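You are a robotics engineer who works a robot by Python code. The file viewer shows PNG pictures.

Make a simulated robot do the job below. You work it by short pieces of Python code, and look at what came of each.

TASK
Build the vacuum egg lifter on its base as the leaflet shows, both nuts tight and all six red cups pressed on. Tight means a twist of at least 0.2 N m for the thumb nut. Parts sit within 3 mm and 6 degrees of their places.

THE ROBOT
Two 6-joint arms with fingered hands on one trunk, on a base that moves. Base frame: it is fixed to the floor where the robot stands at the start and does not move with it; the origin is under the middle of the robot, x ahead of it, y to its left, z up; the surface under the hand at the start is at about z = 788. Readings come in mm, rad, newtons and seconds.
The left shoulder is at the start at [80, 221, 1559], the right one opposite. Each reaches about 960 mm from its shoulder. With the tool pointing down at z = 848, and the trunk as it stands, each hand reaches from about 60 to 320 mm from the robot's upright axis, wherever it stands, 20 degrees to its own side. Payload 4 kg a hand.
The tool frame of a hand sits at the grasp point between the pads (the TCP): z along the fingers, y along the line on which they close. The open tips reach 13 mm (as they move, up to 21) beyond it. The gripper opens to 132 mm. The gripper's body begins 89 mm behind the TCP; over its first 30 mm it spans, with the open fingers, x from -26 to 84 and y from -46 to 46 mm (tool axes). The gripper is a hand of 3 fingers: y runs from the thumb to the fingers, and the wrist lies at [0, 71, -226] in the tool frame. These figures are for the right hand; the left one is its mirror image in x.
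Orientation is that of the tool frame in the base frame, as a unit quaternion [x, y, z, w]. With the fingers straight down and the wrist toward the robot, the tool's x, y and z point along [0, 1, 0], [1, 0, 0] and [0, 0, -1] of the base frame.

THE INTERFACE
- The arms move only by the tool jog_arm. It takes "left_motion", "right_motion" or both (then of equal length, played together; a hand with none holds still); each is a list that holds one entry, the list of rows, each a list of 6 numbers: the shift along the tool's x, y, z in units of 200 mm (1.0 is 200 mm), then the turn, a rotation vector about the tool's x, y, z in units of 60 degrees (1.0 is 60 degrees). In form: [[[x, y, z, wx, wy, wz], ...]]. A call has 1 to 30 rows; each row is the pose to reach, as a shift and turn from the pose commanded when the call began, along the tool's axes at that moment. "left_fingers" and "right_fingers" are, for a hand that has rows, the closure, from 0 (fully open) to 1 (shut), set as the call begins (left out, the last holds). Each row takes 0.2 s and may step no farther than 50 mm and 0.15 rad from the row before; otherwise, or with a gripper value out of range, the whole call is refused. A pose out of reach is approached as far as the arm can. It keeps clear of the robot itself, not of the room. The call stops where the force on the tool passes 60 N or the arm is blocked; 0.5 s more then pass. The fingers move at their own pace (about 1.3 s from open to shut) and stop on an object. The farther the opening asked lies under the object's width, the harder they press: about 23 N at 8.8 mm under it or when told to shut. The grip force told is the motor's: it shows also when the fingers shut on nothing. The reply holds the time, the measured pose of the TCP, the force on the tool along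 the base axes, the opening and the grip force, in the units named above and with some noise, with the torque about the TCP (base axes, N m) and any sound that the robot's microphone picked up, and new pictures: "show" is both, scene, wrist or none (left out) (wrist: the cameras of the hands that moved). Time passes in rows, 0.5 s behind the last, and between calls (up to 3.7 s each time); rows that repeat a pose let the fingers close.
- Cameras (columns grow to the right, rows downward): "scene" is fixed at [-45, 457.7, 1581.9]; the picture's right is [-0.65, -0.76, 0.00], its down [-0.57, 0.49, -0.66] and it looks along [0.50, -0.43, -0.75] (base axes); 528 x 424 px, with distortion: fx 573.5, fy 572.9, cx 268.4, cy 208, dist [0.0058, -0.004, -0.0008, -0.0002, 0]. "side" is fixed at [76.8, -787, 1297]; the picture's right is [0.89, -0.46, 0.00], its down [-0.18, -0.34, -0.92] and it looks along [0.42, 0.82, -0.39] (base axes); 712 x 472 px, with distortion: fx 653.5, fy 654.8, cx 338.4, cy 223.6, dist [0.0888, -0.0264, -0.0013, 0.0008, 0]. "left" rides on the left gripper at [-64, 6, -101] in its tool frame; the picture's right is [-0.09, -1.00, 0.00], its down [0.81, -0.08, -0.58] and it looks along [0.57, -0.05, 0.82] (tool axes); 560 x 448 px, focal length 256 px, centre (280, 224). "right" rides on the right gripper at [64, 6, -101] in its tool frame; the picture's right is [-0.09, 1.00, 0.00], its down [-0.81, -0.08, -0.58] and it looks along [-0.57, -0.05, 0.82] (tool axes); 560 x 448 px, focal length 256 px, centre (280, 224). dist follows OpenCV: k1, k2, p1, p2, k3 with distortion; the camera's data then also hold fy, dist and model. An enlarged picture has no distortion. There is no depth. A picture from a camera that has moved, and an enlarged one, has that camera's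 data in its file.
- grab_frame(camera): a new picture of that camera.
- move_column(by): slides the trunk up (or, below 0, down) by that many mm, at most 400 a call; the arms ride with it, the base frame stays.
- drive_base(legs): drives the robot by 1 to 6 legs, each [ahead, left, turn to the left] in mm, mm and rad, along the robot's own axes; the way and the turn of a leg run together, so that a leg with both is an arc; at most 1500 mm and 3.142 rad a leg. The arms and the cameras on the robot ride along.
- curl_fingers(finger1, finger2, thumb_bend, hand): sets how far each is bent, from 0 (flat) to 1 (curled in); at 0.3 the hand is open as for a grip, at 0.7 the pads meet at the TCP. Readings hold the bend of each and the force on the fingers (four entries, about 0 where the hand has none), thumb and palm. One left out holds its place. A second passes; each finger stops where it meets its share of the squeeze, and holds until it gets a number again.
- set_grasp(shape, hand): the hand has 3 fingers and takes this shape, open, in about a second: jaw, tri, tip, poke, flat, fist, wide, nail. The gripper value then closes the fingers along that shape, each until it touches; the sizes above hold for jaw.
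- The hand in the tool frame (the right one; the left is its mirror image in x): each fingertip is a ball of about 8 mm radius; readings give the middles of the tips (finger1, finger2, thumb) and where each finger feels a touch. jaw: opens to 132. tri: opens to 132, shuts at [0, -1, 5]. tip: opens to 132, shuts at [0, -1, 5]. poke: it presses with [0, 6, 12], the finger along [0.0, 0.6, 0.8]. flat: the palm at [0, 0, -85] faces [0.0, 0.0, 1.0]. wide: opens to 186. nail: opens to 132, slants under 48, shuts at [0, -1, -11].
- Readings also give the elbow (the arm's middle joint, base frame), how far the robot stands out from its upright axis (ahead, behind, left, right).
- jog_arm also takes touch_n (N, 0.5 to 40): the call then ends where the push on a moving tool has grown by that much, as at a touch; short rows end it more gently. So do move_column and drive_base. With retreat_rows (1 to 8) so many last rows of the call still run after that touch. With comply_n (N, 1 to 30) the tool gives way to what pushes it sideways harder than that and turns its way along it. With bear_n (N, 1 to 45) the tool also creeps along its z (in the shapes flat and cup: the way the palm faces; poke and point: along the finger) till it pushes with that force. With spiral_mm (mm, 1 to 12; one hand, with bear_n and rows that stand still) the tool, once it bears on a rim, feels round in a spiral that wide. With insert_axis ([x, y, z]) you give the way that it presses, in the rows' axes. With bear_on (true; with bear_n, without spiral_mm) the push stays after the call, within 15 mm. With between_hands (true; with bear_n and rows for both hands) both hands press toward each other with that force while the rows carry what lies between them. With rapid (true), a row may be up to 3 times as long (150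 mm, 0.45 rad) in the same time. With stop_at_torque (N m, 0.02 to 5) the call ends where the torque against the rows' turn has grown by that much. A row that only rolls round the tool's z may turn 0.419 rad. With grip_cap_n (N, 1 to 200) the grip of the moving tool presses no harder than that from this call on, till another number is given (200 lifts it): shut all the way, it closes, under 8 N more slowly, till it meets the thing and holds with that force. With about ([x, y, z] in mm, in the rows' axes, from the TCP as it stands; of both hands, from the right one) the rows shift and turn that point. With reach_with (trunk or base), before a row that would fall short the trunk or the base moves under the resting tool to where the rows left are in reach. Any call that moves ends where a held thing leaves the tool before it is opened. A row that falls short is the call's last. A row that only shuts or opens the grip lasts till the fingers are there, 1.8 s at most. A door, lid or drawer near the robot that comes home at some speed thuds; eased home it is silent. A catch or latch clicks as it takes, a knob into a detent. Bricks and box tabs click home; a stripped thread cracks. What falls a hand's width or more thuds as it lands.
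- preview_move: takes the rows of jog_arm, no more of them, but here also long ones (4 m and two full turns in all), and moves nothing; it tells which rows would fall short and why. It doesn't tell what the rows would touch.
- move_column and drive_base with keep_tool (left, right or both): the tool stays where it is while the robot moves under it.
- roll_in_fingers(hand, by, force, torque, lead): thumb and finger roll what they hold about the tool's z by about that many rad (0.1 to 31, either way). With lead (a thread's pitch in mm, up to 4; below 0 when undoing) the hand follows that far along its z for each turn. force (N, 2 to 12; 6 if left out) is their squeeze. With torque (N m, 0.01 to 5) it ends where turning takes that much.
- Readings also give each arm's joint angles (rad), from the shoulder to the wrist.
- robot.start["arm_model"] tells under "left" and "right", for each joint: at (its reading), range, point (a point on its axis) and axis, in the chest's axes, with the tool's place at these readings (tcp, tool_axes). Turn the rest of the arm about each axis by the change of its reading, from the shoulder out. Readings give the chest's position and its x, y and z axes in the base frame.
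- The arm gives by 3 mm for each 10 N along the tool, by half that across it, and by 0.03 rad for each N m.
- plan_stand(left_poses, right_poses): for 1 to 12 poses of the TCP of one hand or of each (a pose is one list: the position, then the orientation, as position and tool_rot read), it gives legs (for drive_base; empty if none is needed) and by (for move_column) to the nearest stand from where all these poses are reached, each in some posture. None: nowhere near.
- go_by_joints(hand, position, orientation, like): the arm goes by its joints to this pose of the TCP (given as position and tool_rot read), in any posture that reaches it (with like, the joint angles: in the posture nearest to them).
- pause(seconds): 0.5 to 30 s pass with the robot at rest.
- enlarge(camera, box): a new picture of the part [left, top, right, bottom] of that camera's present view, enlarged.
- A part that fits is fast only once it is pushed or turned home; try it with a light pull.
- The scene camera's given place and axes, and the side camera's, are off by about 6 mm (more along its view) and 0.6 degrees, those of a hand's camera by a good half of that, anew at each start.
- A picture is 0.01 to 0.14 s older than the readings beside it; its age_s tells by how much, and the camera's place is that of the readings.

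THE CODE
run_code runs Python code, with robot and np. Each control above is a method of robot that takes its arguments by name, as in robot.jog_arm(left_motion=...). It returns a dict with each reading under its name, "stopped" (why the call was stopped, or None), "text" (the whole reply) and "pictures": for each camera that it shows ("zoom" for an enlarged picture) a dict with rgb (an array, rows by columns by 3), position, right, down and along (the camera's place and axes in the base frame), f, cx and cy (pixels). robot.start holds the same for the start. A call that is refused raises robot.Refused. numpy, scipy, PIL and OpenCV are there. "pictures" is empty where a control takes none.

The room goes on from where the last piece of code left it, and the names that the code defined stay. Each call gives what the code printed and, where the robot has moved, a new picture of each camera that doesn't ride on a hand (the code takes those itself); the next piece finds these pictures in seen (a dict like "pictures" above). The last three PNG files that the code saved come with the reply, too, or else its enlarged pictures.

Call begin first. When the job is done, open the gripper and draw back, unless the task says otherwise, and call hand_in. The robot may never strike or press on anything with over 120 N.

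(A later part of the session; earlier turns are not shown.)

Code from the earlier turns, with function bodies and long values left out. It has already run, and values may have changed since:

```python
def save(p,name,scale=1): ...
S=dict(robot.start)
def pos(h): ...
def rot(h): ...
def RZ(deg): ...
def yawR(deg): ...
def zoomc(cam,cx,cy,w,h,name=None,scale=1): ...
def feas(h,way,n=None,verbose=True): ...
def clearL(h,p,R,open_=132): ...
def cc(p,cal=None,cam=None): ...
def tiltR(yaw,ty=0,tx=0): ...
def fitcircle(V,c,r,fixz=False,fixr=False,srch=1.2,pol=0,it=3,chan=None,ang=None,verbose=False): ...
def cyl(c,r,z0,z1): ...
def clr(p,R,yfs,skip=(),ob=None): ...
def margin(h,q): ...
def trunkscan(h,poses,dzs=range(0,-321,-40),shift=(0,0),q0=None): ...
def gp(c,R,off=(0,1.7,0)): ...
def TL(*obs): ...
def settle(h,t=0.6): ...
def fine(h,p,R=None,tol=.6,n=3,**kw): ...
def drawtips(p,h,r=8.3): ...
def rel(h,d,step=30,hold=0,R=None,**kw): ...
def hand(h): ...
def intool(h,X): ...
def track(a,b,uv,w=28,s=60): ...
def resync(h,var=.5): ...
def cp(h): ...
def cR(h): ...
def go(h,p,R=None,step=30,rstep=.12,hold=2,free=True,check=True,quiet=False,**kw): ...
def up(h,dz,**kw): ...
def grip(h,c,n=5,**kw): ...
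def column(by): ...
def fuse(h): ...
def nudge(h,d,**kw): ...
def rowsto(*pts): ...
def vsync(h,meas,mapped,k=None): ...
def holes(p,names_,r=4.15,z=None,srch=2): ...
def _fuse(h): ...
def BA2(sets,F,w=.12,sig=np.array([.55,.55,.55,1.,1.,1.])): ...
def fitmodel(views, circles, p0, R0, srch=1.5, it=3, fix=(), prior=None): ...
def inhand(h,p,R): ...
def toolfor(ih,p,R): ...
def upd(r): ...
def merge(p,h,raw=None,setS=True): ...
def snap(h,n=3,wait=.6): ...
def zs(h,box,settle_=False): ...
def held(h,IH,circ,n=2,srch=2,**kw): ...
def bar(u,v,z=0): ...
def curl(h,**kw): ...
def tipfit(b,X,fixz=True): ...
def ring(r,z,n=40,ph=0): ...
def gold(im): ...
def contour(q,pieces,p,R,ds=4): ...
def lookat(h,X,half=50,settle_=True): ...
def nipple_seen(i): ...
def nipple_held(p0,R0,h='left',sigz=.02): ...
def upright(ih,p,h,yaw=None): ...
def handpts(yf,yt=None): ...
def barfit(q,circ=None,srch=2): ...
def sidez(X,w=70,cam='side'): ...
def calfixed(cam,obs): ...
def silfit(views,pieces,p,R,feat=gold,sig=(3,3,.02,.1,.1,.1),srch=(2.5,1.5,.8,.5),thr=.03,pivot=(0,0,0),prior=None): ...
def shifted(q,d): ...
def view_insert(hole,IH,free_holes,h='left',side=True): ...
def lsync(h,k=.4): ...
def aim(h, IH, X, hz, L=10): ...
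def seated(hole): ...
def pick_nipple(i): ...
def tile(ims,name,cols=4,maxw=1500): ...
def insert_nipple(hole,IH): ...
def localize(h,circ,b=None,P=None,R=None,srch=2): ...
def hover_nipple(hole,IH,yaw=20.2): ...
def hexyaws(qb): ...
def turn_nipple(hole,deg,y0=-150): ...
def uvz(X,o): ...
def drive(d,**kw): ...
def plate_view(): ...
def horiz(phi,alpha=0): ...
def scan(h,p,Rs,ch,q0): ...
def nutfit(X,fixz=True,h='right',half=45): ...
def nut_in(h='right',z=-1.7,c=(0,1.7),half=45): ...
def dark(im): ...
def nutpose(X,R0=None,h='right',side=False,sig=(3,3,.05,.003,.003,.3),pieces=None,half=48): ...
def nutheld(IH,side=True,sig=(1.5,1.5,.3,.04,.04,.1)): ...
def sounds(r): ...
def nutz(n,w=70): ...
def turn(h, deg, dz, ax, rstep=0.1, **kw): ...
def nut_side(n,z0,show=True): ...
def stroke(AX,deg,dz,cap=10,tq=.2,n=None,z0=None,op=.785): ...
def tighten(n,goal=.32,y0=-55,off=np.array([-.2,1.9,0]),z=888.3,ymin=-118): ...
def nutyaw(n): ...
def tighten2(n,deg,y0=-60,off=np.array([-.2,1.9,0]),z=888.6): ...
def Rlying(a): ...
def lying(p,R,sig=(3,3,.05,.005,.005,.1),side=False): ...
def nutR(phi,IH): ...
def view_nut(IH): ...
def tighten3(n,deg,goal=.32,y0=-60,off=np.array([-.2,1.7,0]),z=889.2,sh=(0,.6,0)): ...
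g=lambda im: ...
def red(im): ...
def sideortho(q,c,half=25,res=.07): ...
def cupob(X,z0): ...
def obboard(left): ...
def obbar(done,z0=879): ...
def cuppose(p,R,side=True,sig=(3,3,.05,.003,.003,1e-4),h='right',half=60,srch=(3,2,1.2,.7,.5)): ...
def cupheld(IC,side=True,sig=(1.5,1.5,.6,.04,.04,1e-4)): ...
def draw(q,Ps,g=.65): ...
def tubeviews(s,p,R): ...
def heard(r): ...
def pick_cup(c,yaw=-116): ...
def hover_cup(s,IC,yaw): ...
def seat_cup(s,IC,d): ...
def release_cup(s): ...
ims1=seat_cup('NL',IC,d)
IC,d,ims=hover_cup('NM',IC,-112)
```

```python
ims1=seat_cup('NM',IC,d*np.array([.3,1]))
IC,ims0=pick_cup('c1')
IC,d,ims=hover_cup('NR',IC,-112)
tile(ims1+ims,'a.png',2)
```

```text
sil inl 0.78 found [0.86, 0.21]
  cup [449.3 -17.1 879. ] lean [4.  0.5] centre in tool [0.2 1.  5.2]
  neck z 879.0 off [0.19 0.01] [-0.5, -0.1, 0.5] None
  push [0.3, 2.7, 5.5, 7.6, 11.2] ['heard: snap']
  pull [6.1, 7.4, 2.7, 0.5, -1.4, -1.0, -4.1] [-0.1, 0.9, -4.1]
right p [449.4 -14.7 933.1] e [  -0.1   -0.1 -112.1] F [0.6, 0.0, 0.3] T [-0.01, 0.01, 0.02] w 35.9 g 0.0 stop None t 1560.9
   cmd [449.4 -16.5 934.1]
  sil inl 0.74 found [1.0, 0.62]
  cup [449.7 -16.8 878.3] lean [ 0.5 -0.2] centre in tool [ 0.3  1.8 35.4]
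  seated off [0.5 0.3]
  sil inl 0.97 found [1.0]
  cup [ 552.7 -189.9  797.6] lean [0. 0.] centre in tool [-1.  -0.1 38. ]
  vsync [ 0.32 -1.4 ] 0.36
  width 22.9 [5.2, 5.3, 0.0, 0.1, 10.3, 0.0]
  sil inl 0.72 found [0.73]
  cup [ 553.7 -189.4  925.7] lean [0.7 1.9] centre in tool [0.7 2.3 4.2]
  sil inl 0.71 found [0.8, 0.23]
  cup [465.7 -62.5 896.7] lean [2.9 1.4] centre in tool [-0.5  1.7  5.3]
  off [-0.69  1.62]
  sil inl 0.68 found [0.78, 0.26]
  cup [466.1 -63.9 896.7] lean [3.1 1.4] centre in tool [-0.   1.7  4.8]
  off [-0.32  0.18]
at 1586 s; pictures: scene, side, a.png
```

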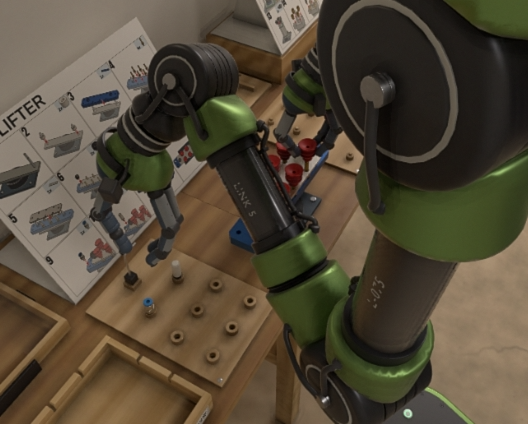

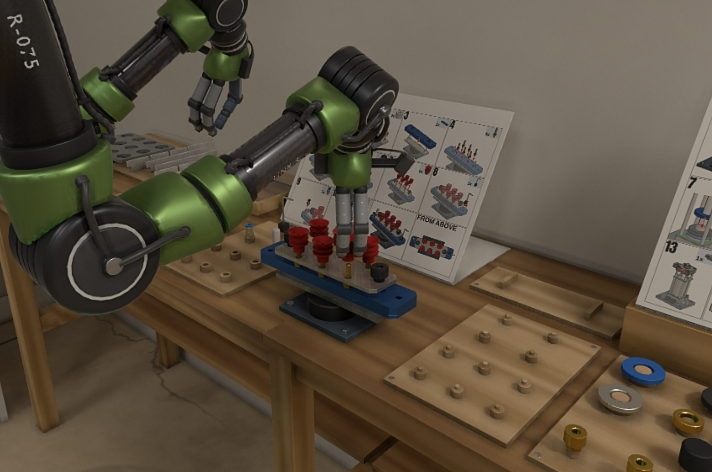

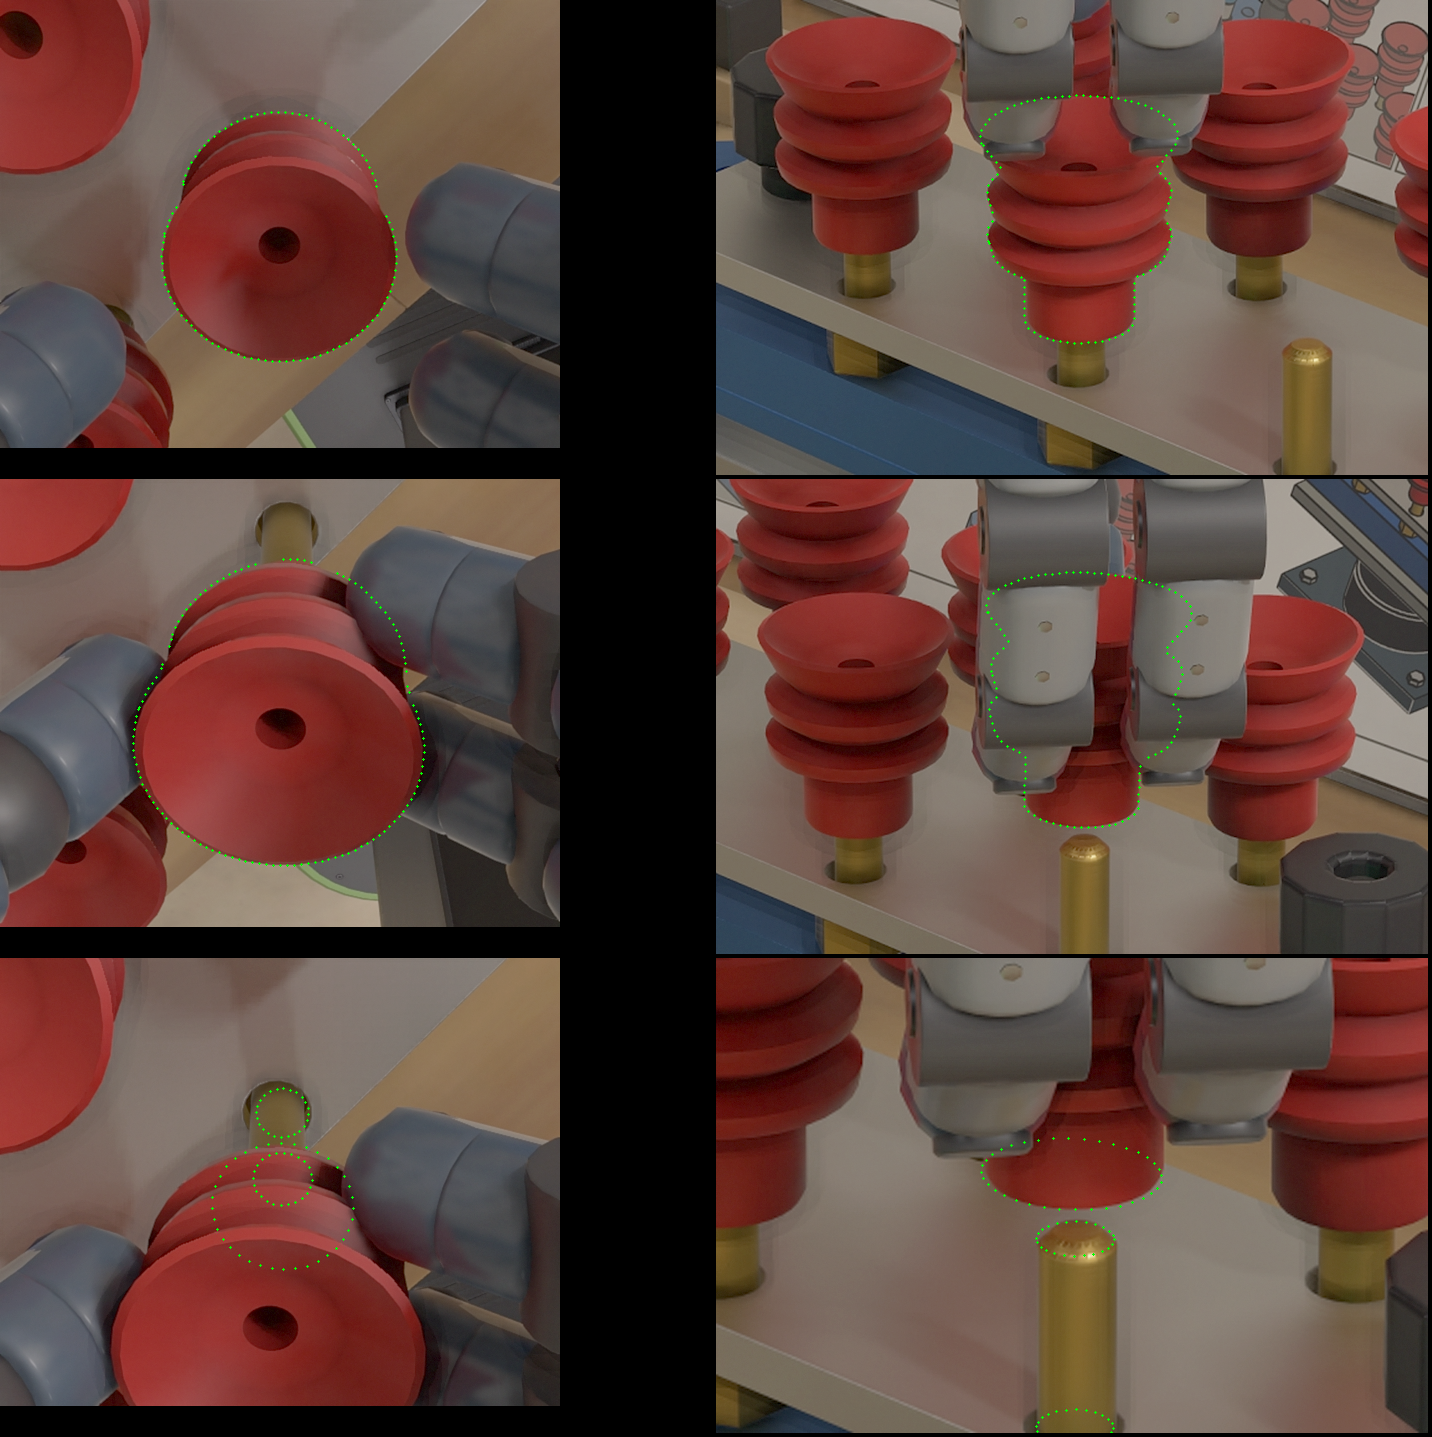

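```python
ims1=seat_cup('NR',IC,d)
tile(ims1,'a.png',2)
up('right',30,step=10,quiet=True)
go('right',[400,-250,1020],yawR(-105),step=30)
g=lambda im:(255*(im/255.)**.75).astype(np.uint8)
Z=[zoomc('side',455,197,80,53),zoomc('side',312,212,70,47),zoomc('side',350,226,70,47),zoomc('side',436,243,70,47)]
tile([g(z['rgb']) for z in Z],'b.png',2)
```

```text
sil inl 0.76 found [0.85, 0.22]
  cup [465.5 -63.7 879. ] lean [2.6 1.9] centre in tool [-0.2  1.8  4.8]
  neck z 879.0 off [-0.94  0.35] [1.0, -0.5, 1.1] None
  push [-0.6, 4.1, 5.3, 8.0, 9.4] ['heard: snap']
  pull [8.3, 4.0, 4.9, 1.8, -0.1, -4.6] [0.7, -0.8, -4.6]
right p [467.  -60.7 934.2] e [  -0.2   -0.2 -111.8] F [-0.5, 0.6, 0.2] T [0.04, 0.03, 0.0] w 35.7 g 0.0 stop None t 1607.1
   cmd [467.5 -62.2 933.9]
  sil inl 0.67 found [1.0, 0.56]
  cup [466.7 -63.3 878.5] lean [-0.4  0.6] centre in tool [ 0.4  3.2 37.2]
  seated off [0.3 0.7]
infeasible right 34.1 [ 0.31  0.    2.28  0.85 -2.01  2.05]
Traceback (most recent call last):
  File "code148", line 4, in <module>
    go('right',[400,-250,1020],yawR(-105),step=30)
    ~~^^^^^^^^^^^^^^^^^^^^^^^^^^^^^^^^^^^^^^^^^^^^
  File "code37", line 21, in go
    if w>1.5: raise Exception('path not feasible')
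              ^^^^^^^^^^^^^^^^^^^^^^^^^^^^^^^^^^^^
Exception: path not feasible
at 1609 s; pictures: scene, side, a.png
```

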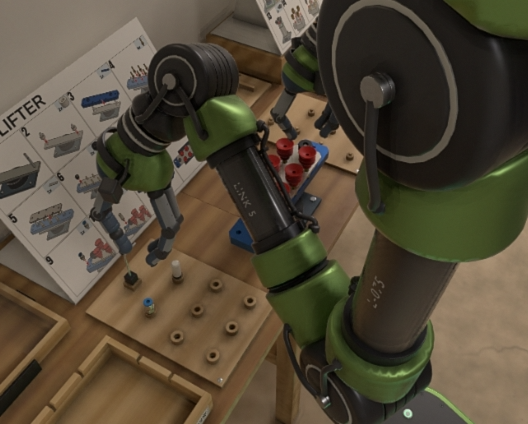

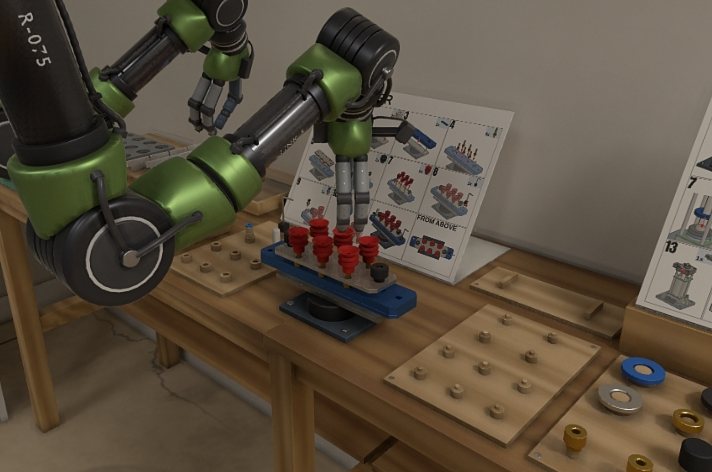

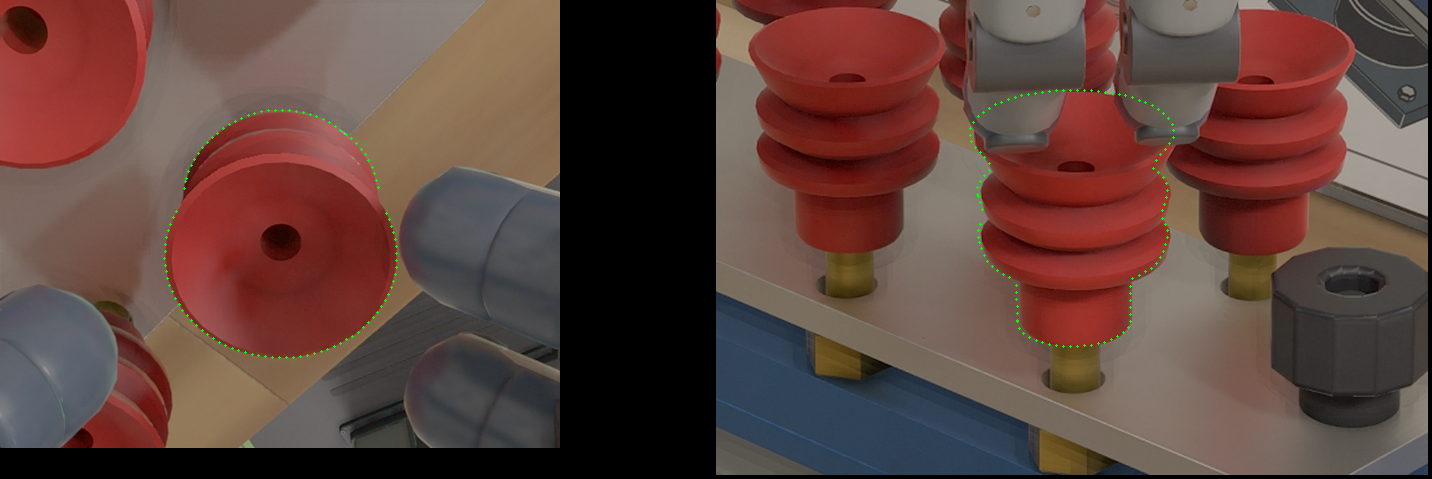

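```python
column(100)
go('right',[590,-270,1100],tiltR(-120,0,0),step=30)
g=lambda im:(255*(im/255.)**.75).astype(np.uint8)
Z=[zoomc('side',455,197,80,53),zoomc('side',312,212,70,47),zoomc('side',350,222,70,47),zoomc('side',436,243,70,47)]
tile([g(z['rgb']) for z in Z],'a.png',2)
```

```text
right p [ 469.5  -59.9 1063.3] e [  -0.2   -0.  -111.7] F [0.6, 0.4, -0.2] T [-0.01, 0.01, 0.03] w 35.7 g 0.1 stop None t 1612.3
left p [ 398.   301.3 1117.5] e [ -20.1   -0.3 -144.8] F [-0.5, 0.4, -0.3] T [0.03, 0.0, 0.06] w 27.8 g 0.0 stop None t 1612.9
[0.8, 0.2, 1524.8] None
right p [ 590.9 -269.8 1100.1] e [   0.1   -0.1 -119.9] F [0.3, -0.1, -0.4] T [0.0, -0.04, 0.0] w 35.7 g 0.0 stop None t 1616.0
   cmd [ 590.1 -270.  1100. ]
at 1616 s; pictures: scene, side, a.png
```

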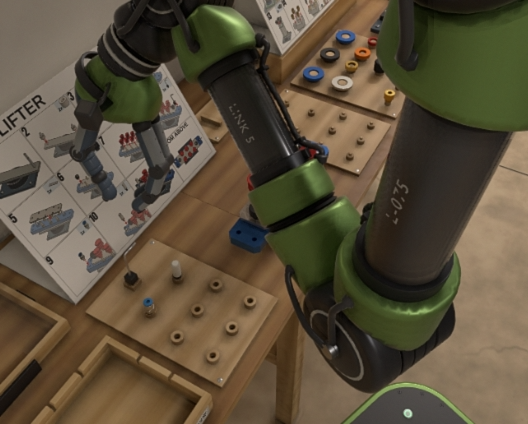

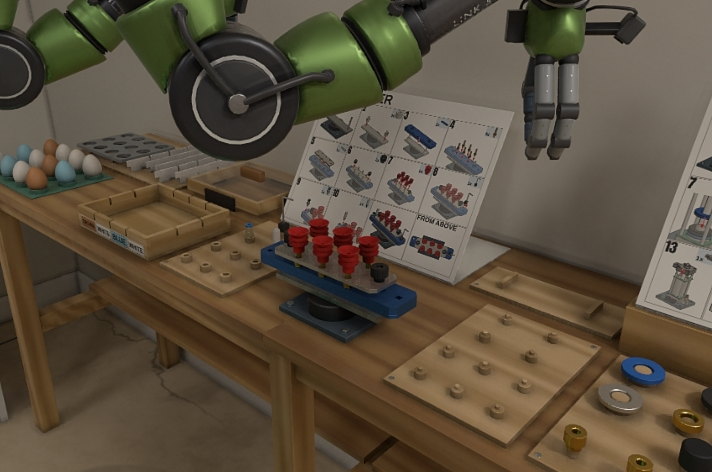

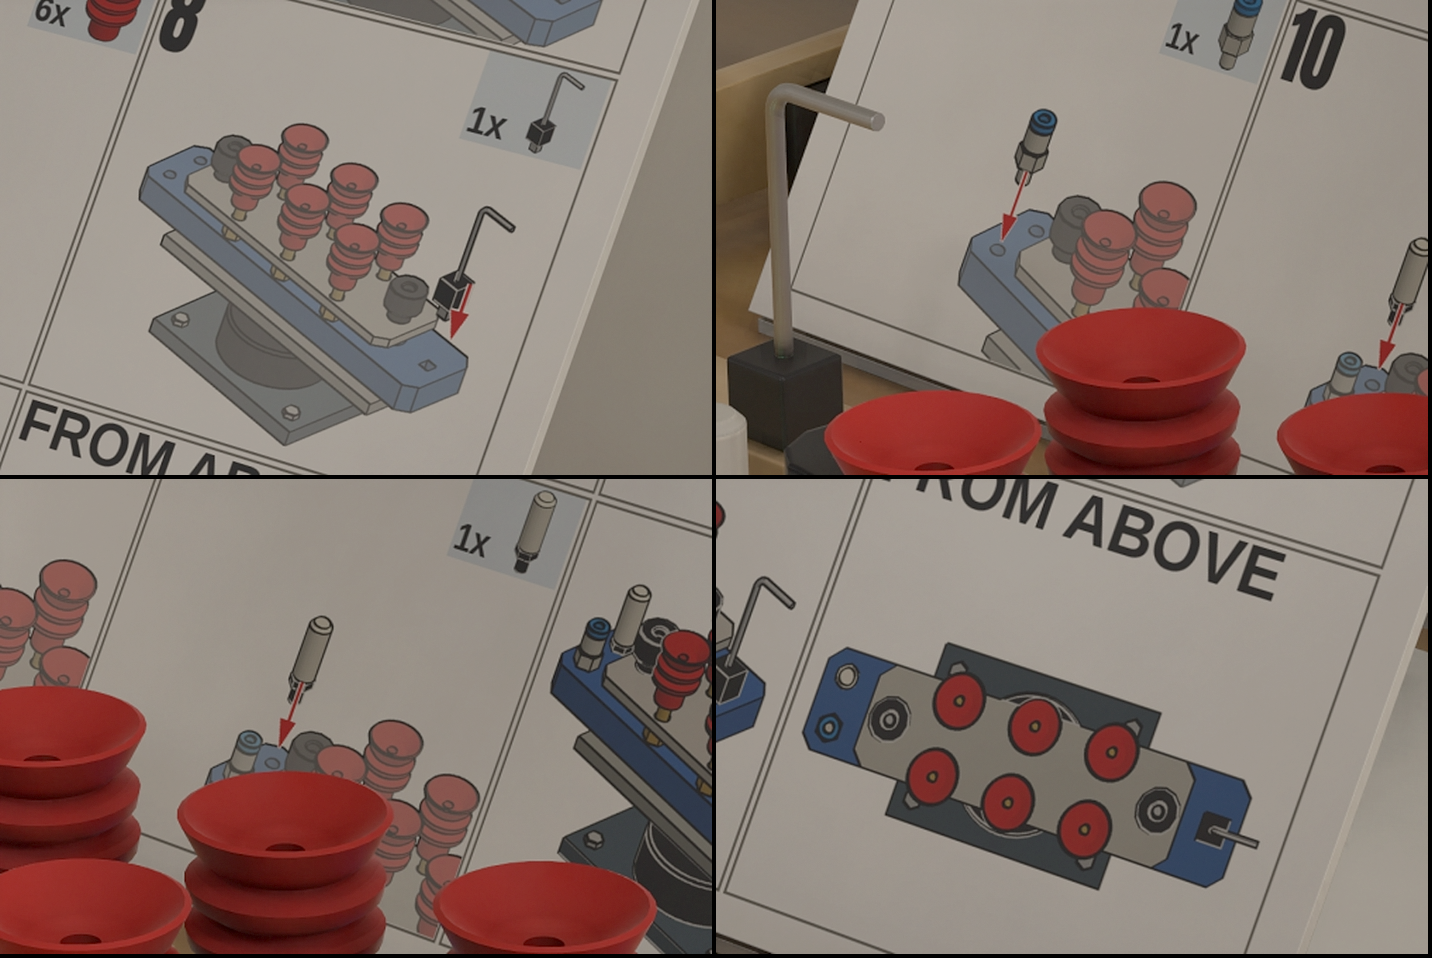

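```python
Rh=yawR(-159.7);SQ=bar(0,-123)
P=[(np.array([514,286,812.]),Rh),(np.array([514,286,900.]),Rh),(SQ+[0,0,18],Rh),(SQ+[0,0,100],Rh)]
for sh in((0,0),(0,-100),(0,-160)):
    print(sh);trunkscan('left',P,dzs=(0,-60,-120,-180),shift=sh)
print(clearL('left',np.array([514,286,812.]),Rh,30),clearL('left',np.array([514,286,900.]),Rh,30),S['left_joint angles'])
r=upd(robot.set_grasp(shape='tip',hand='left'));resync('left')
go('left',[470,310,960],tiltR(-150,0),step=30,fingers=.7)
b=snap('left',2);save(b,'a.png')
```

```text
(0, 0)
0 [0.35, 0.21, 0.33, 0.8]
-60 [0.24, 0.16, 0.76, 0.65]
-120 [0.18, 0.12, 0.7, 0.51]
-180 [0.14, 0.09, 0.56, 0.38]
(0, -100)
0 [None, None, 0.81, 0.82]
-60 [None, None, 0.87, 0.67]
-120 [None, None, 0.72, 0.53]
-180 [None, None, 0.58, 0.39]
(0, -160)
0 [None, None, 0.83, 0.85]
-60 [None, None, 0.89, 0.71]
-120 [None, None, 0.76, 0.56]
-180 [None, None, 0.61, 0.41]
14 54 [-0.073, -0.068, 0.0, 2.311, -0.668, -1.761, -2.88]
left p [473.  306.8 957.6] e [   0.1    0.1 -149.9] F [0.4, 0.4, 0.8] T [0.02, 0.0, 0.0] w 40.1 g 0.1 stop None t 1620.4
   cmd [470.6 309.4 959.5]
at 1621 s; pictures: scene, side, a.png
```

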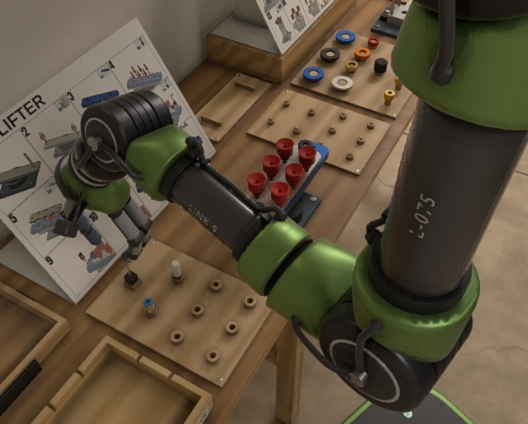

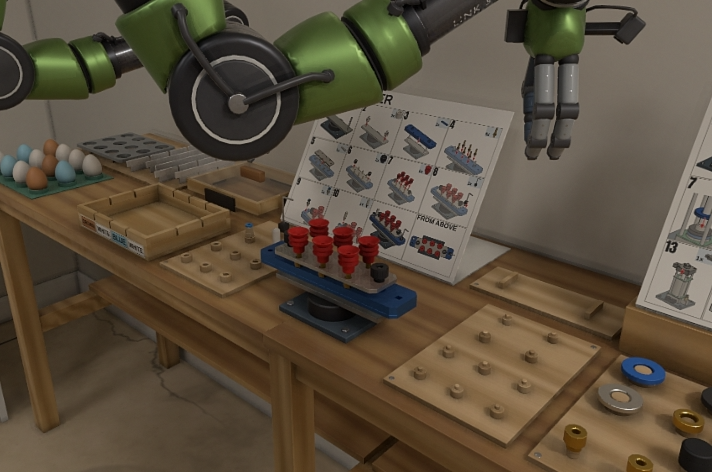

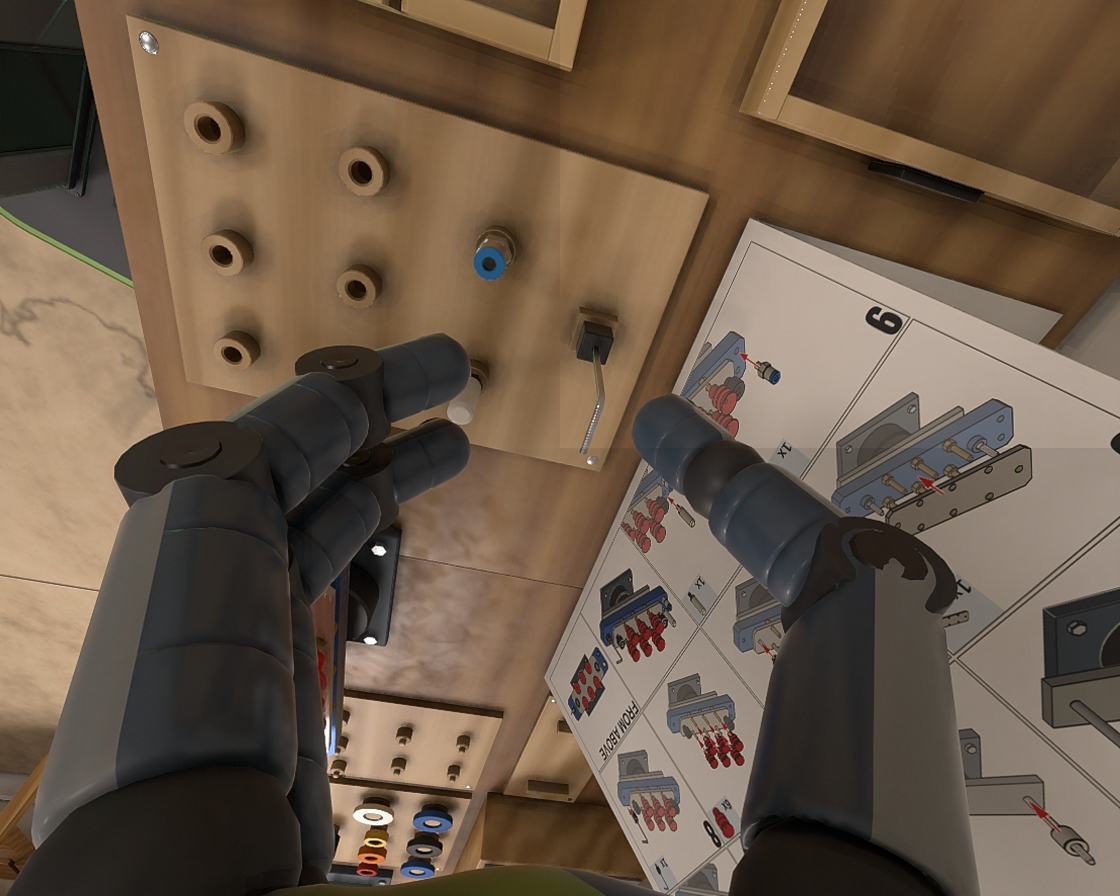

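```python
HV=[];C0=np.array([514,286,808.])
scv=cc(sidez(C0,40,cam='scene'))
for P_,R_ in(([490,310,915],yawR(-159.7)),([512,286,905],yawR(-159.7)),([490,262,915],yawR(-125))):
    print(clearL('left',np.array(P_),R_,40))
    go('left',P_,R_,step=20,quiet=True);HV.append(lookat('left',C0,42))
sv=cc(sidez(C0+[0,0,8],45))
g=lambda im:(255*(im/255.)**.6).astype(np.uint8)
tile([g(q['rgb']) for q in HV]+[g(scv['rgb']),g(sv['rgb'])],'a.png',3,maxw=1800)
```

```text
73
58
96
at 1627 s; pictures: scene, side, a.png
```

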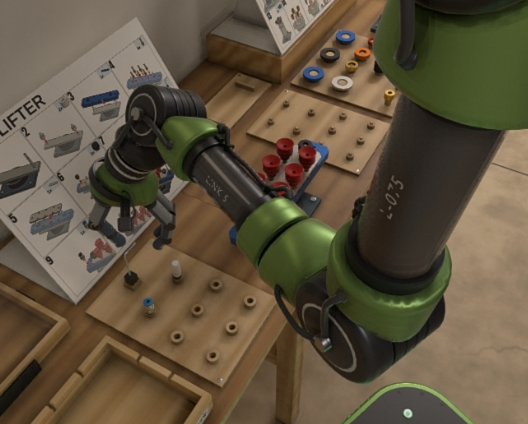

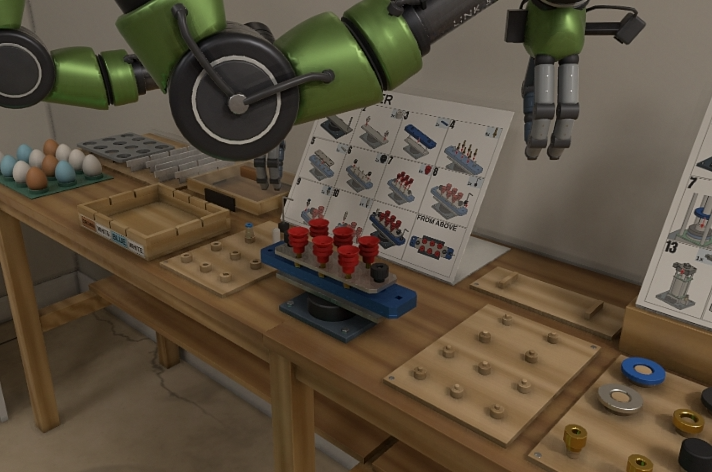

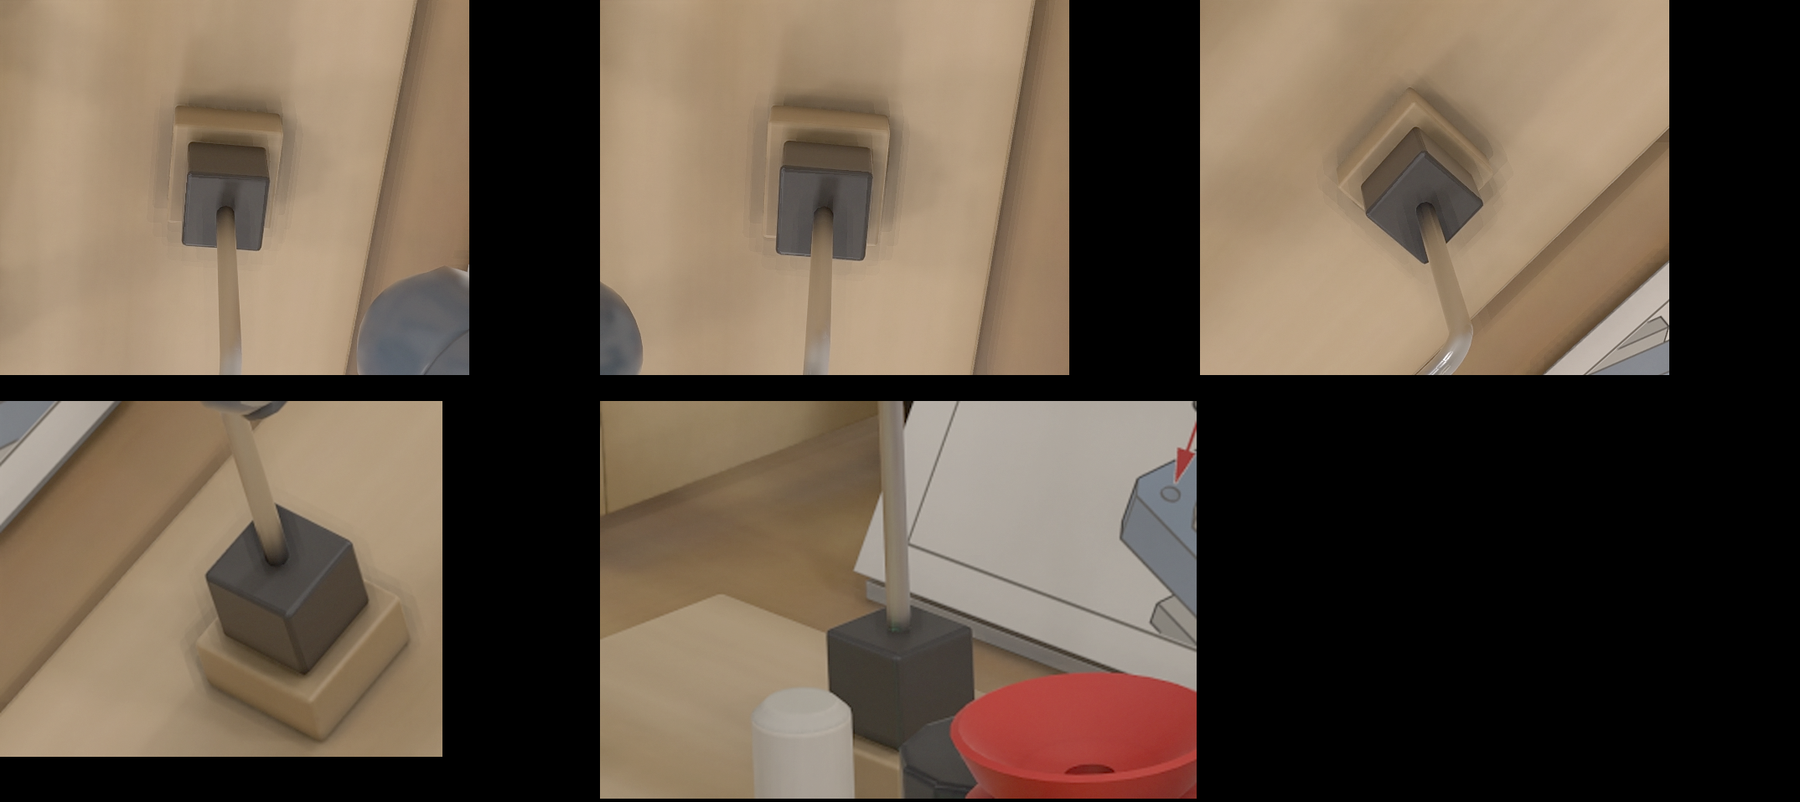

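```python
def box(w,z0,z1,ch=.4):
    a=w/2;P=[]
    for z,k in((z0,0),(z1-ch,0),(z1,ch)):
        for sx in(-1,1):
            for sy in(-1,1): P+=[[sx*(a-k),sy*(a-ch-k),z],[sx*(a-ch-k),sy*(a-k),z]]
    return np.array(P,float)
for w,h in((15,16),(16,14),(16,16),(16,18),(17,16),(18,16),(18,18)):
    print(w,h,end='')
    p,R,ims=silfit(HV+[sv],[box(w,0,h)],[514,286,799.3],RZ(20.3),feat=dark,sig=(3,3,3,.003,.003,.1),srch=(3,2,1,.6,.5),pivot=(0,0,8));print('     ',p.round(1),R.as_euler('xyz',degrees=True).round(1))
p,R,ims=silfit(HV+[sv],[box(16,0,16)],[514,286,799.3],RZ(20.3),feat=dark,sig=(3,3,3,.003,.003,.1),srch=(3,2,1,.6,.5),pivot=(0,0,8))
tile(ims,'a.png',2)
```

```text
15 16  sil inl 0.62 found [0.89, 0.69, 0.5, 0.36]
      [512.6 283.6 800.1] [ 0.   0.  19.8]
16 14  sil inl 0.55 found [0.66, 0.93, 0.71, 0.55]
      [512.5 283.5 801.8] [ 0.  -0.1 20.6]
16 16  sil inl 0.53 found [0.72, 0.91, 0.54, 0.42]
      [512.4 283.2 800. ] [-0.  -0.  21.1]
16 18  sil inl 0.58 found [0.49, 0.7, 0.43, 0.43]
      [512.4 283.4 798. ] [ 0.  -0.  21.7]
17 16  sil inl 0.56 found [0.36, 0.4, 0.46, 0.39]
      [513.3 283.9 799. ] [ 0. -0. 20.]
18 16  sil inl 0.69 found [0.5, 0.61, 0.39, 0.27]
      [513.5 284.3 798.6] [-0.  -0.  20.2]
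18 18  sil inl 0.63 found [0.39, 0.45, 0.33, 0.1]
      [513.5 284.3 798.6] [-0. -0. 20.]
  sil inl 0.53 found [0.72, 0.91, 0.54, 0.42]
at 1627 s; pictures: a.png
```

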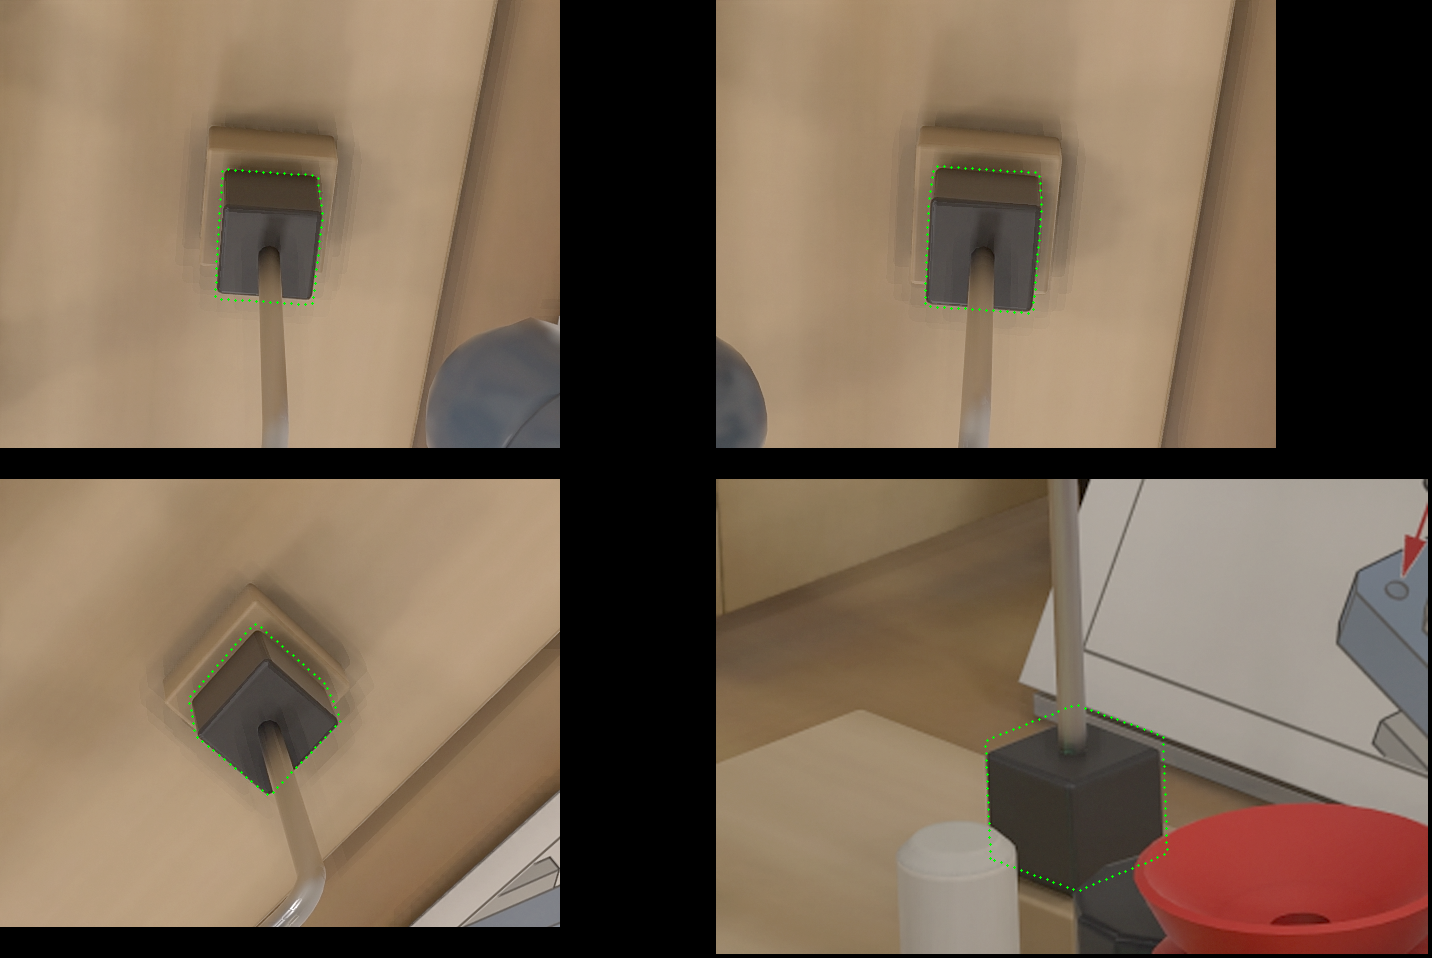

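```python
CUBE=[box(15.9,0,15)]
def notblue(im):
    f=im.astype(np.float32);return dark(im)
def cubepose(p,R,side=False,sig=(3,3,.3,.003,.003,.1),half=42,pieces=None,srch=(3,2,1,.6,.5)):
    V=[lookat('left',np.array(p)+R.apply([0,0,8]),half)]+([cc(sidez(np.array(p)+R.apply([0,0,8]),50))] if side else [])
    p,R,ims=silfit(V,pieces or CUBE,p,R,feat=dark,sig=sig,srch=srch,pivot=(0,0,10))
    print('  cube',p.round(1),R.as_euler('xyz',degrees=True).round(1),'in tool',intool('left',p).round(1));return p,R,ims,V
Rh=yawR(-159.7);HK=np.array([512.6,283.7,799.3])
go('left',[*HK[:2],905],Rh,step=15,quiet=True,fingers=.76)
r=go('left',[*HK[:2],840],Rh,step=6,touch_n=2.5,hold=0)
assert not r['stopped']
p,R,ims,V=cubepose(HK,RZ(20.3));hand('left')
tile(ims+[snap('left',1)['rgb']],'a.png',2)
```

```text
left p [510.1 282.6 840.1] e [   0.     0.  -159.6] F [0.5, 0.5, 0.1] T [0.01, 0.02, 0.01] w 30.5 g 0.0 stop None t 1633.0
   cmd [512.3 283.6 840. ]
  sil inl 0.89 found [0.95]
  cube [512.1 282.8 799.3] [ 0.  -0.  20.3] in tool [ 1.4 -1.6 41.4]
  tips [[-12.0, 24.2, 6.3], [12.1, 24.5, 5.5], [-0.3, -24.9, 3.7]] ff [0.0, 0.0, 0.0, 0.1, 0.0, 0.1] touch [None, [9.0, 3.9, 3.1], [5.0, -1.6, 1.9]]
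at 1634 s; pictures: scene, side, a.png
```

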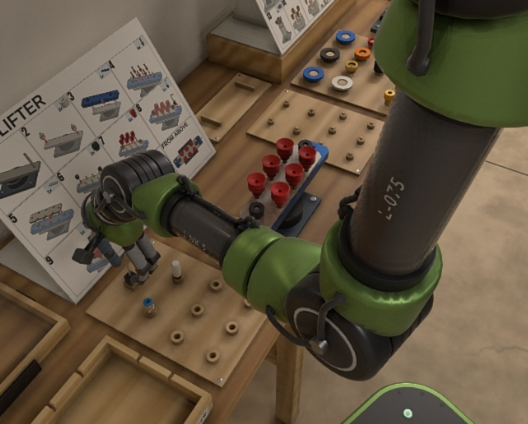

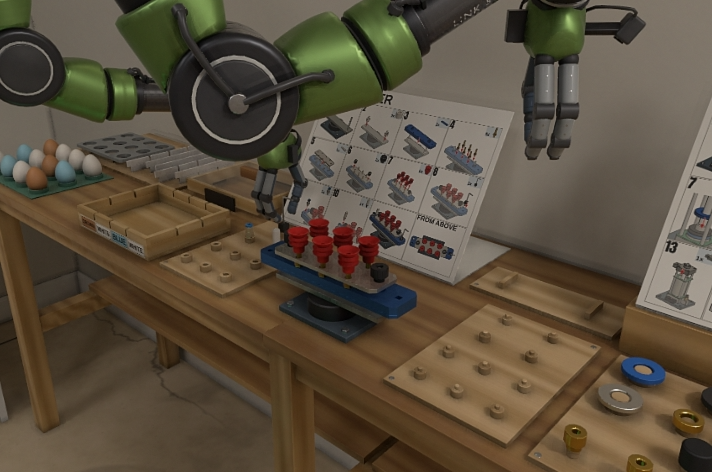

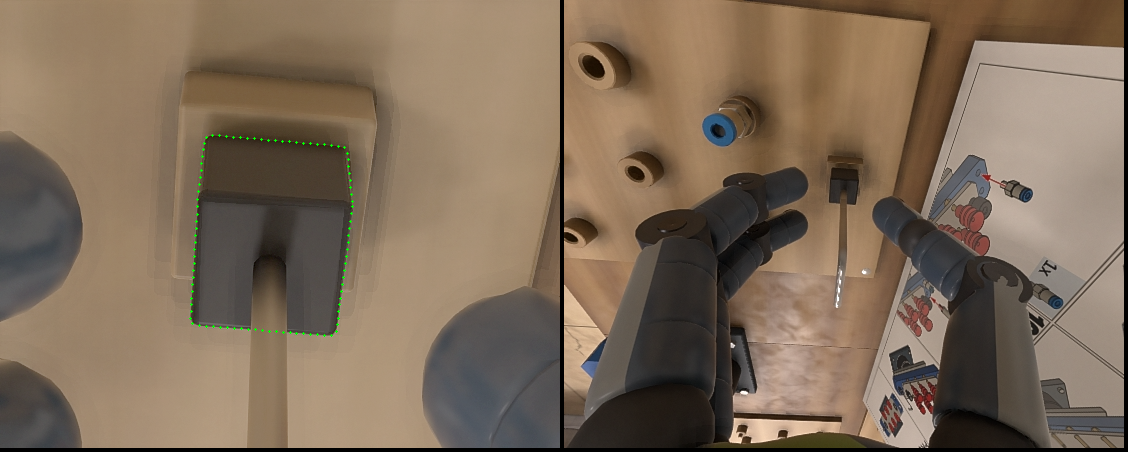

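```python
r=go('left',cp('left')+cR('left').apply([.8,-.8,0])+[0,0,814.9-cp('left')[2]],step=3,touch_n=2.5,hold=0,free=False)
for t in range(4):
    p,R,ims,V=cubepose(HK,RZ(20.3));d=intool('left',p)-[0,-.2,15.3]
    if abs(d[0])<.5 and abs(d[1])<1.0: break
    nudge('left',[.7*d[0],.7*d[1],0],step=1,quiet=True)
tile(ims+[snap('left',1)['rgb']],'a.png',2)
```

```text
left p [511.7 282.4 814.6] e [   0.     0.  -159.6] F [0.0, -0.1, -0.2] T [-0.02, 0.0, 0.01] w 30.5 g 0.1 stop None t 1636.5
   cmd [513.3 283.1 814.9]
  sil inl 0.79 found [0.94]
  cube [512.4 283.5 799.1] [-0.  -0.  20.1] in tool [-0.1 -0.8 15.7]
at 1638 s; pictures: scene, side, a.png
```

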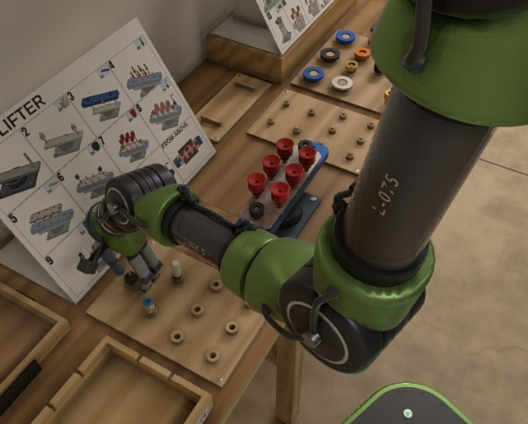

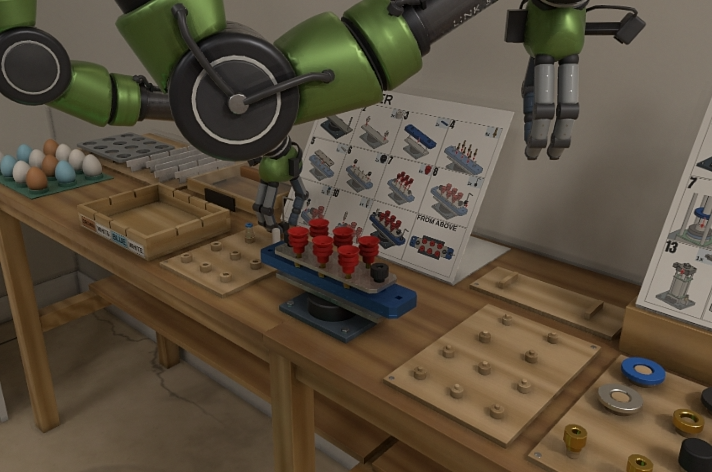

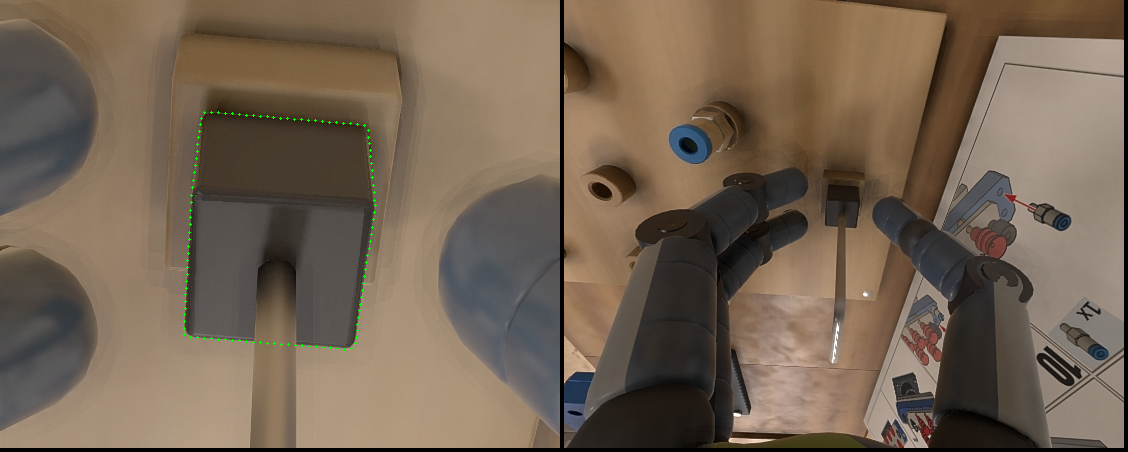

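```python
grip('left',1.0,n=9,grip_cap_n=7)
p,R,ims,V=cubepose(HK,RZ(20.3),sig=(1.5,1.5,.3,.03,.03,.1),srch=(1.5,1,.6,.5))
tile(ims+[snap('left',1)['rgb']],'a.png',2)
```

```text
left p [511.8 282.3 814.6] e [   0.     0.  -159.6] F [0.0, -0.2, -0.5] T [-0.03, -0.02, 0.02] w 10.2 g 4.8 stop None t 1640.2
  tips [[-11.7, 13.4, 6.2], [12.5, 12.8, 5.1], [0.1, -15.5, 3.8]] ff [3.4, 2.2, 0.1, 0.0, 5.6, 0.0] touch [[-8.0, 7.9, 5.9], [8.5, 8.9, 4.8], [0.1, -8.2, 3.9]]
  sil inl 0.79 found [0.59]
  cube [511.8 283.  799.3] [ 0.1 -0.1 18.3] in tool [ 0.1 -0.1 15.5]
at 1641 s; pictures: scene, side, a.png
```

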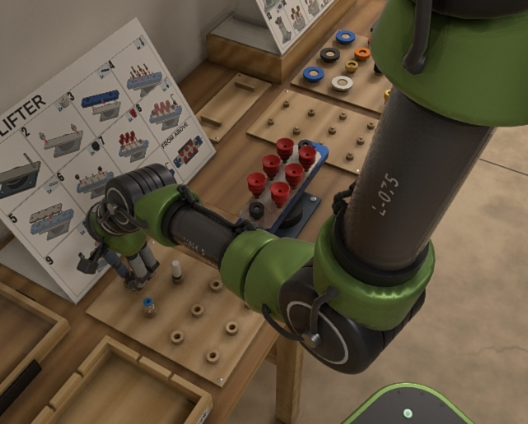

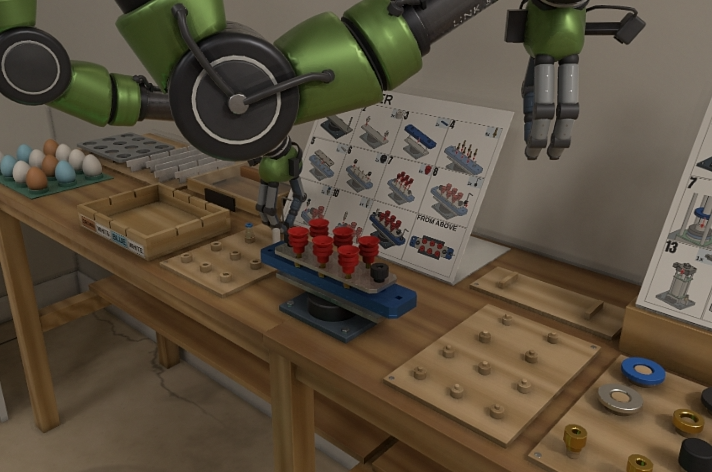

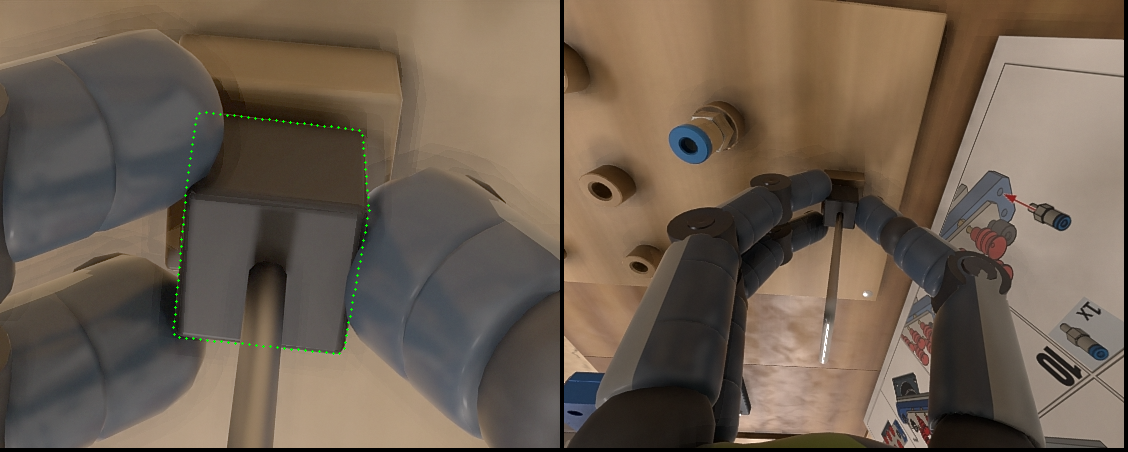

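```python
IK=inhand('left',p,R)
r=up('left',16,step=1.5,touch_n=3,hold=0,free=False);sounds(r)
assert not r['stopped']
up('left',20,step=5,quiet=True);hand('left')
go('left',[500,275,965],step=15,quiet=True)
print(feas('left',[(SQ+[0,0,110],Rh)]),pos('right'),S['right_elbow'])
p,R,ims,V=cubepose(pos('left')+rot('left').apply(IK[0]),rot('left')*IK[1],sig=(1.5,1.5,.3,.03,.03,.1),srch=(1.5,1,.6,.5))
sv=cc(sidez(p+[0,0,28],90))
tile(ims+[snap('left',1)['rgb'],g(sv['rgb'])],'a.png',2)
```

```text
left p [510.8 283.8 830.7] e [   0.     0.  -159.6] F [0.6, -0.3, 0.6] T [0.01, 0.01, -0.05] w 9.1 g 4.9 stop None t 1644.0
   cmd [513.3 283.1 830.9]
  tips [[-11.7, 13.4, 6.2], [12.5, 12.8, 5.1], [-0.1, -15.5, 4.8]] ff [2.8, 2.4, 0.0, 0.0, 5.0, 0.0] touch [[-8.3, 7.4, 6.0], [8.4, 7.8, 5.6], [0.0, -9.7, 4.5]]
(0.0028859970125847422, array([-0.785,  0.395,  0.   ,  1.279, -0.636, -1.383, -1.973])) [ 590.9 -269.6 1100.1] [244.8, -259.5, 1188.7]
  sil inl 0.86 found [0.68]
  cube [499.4 273.9 950.2] [-0.5 -0.8 18.1] in tool [ 0.6 -0.4 15.6]
at 1650 s; pictures: scene, side, a.png
```

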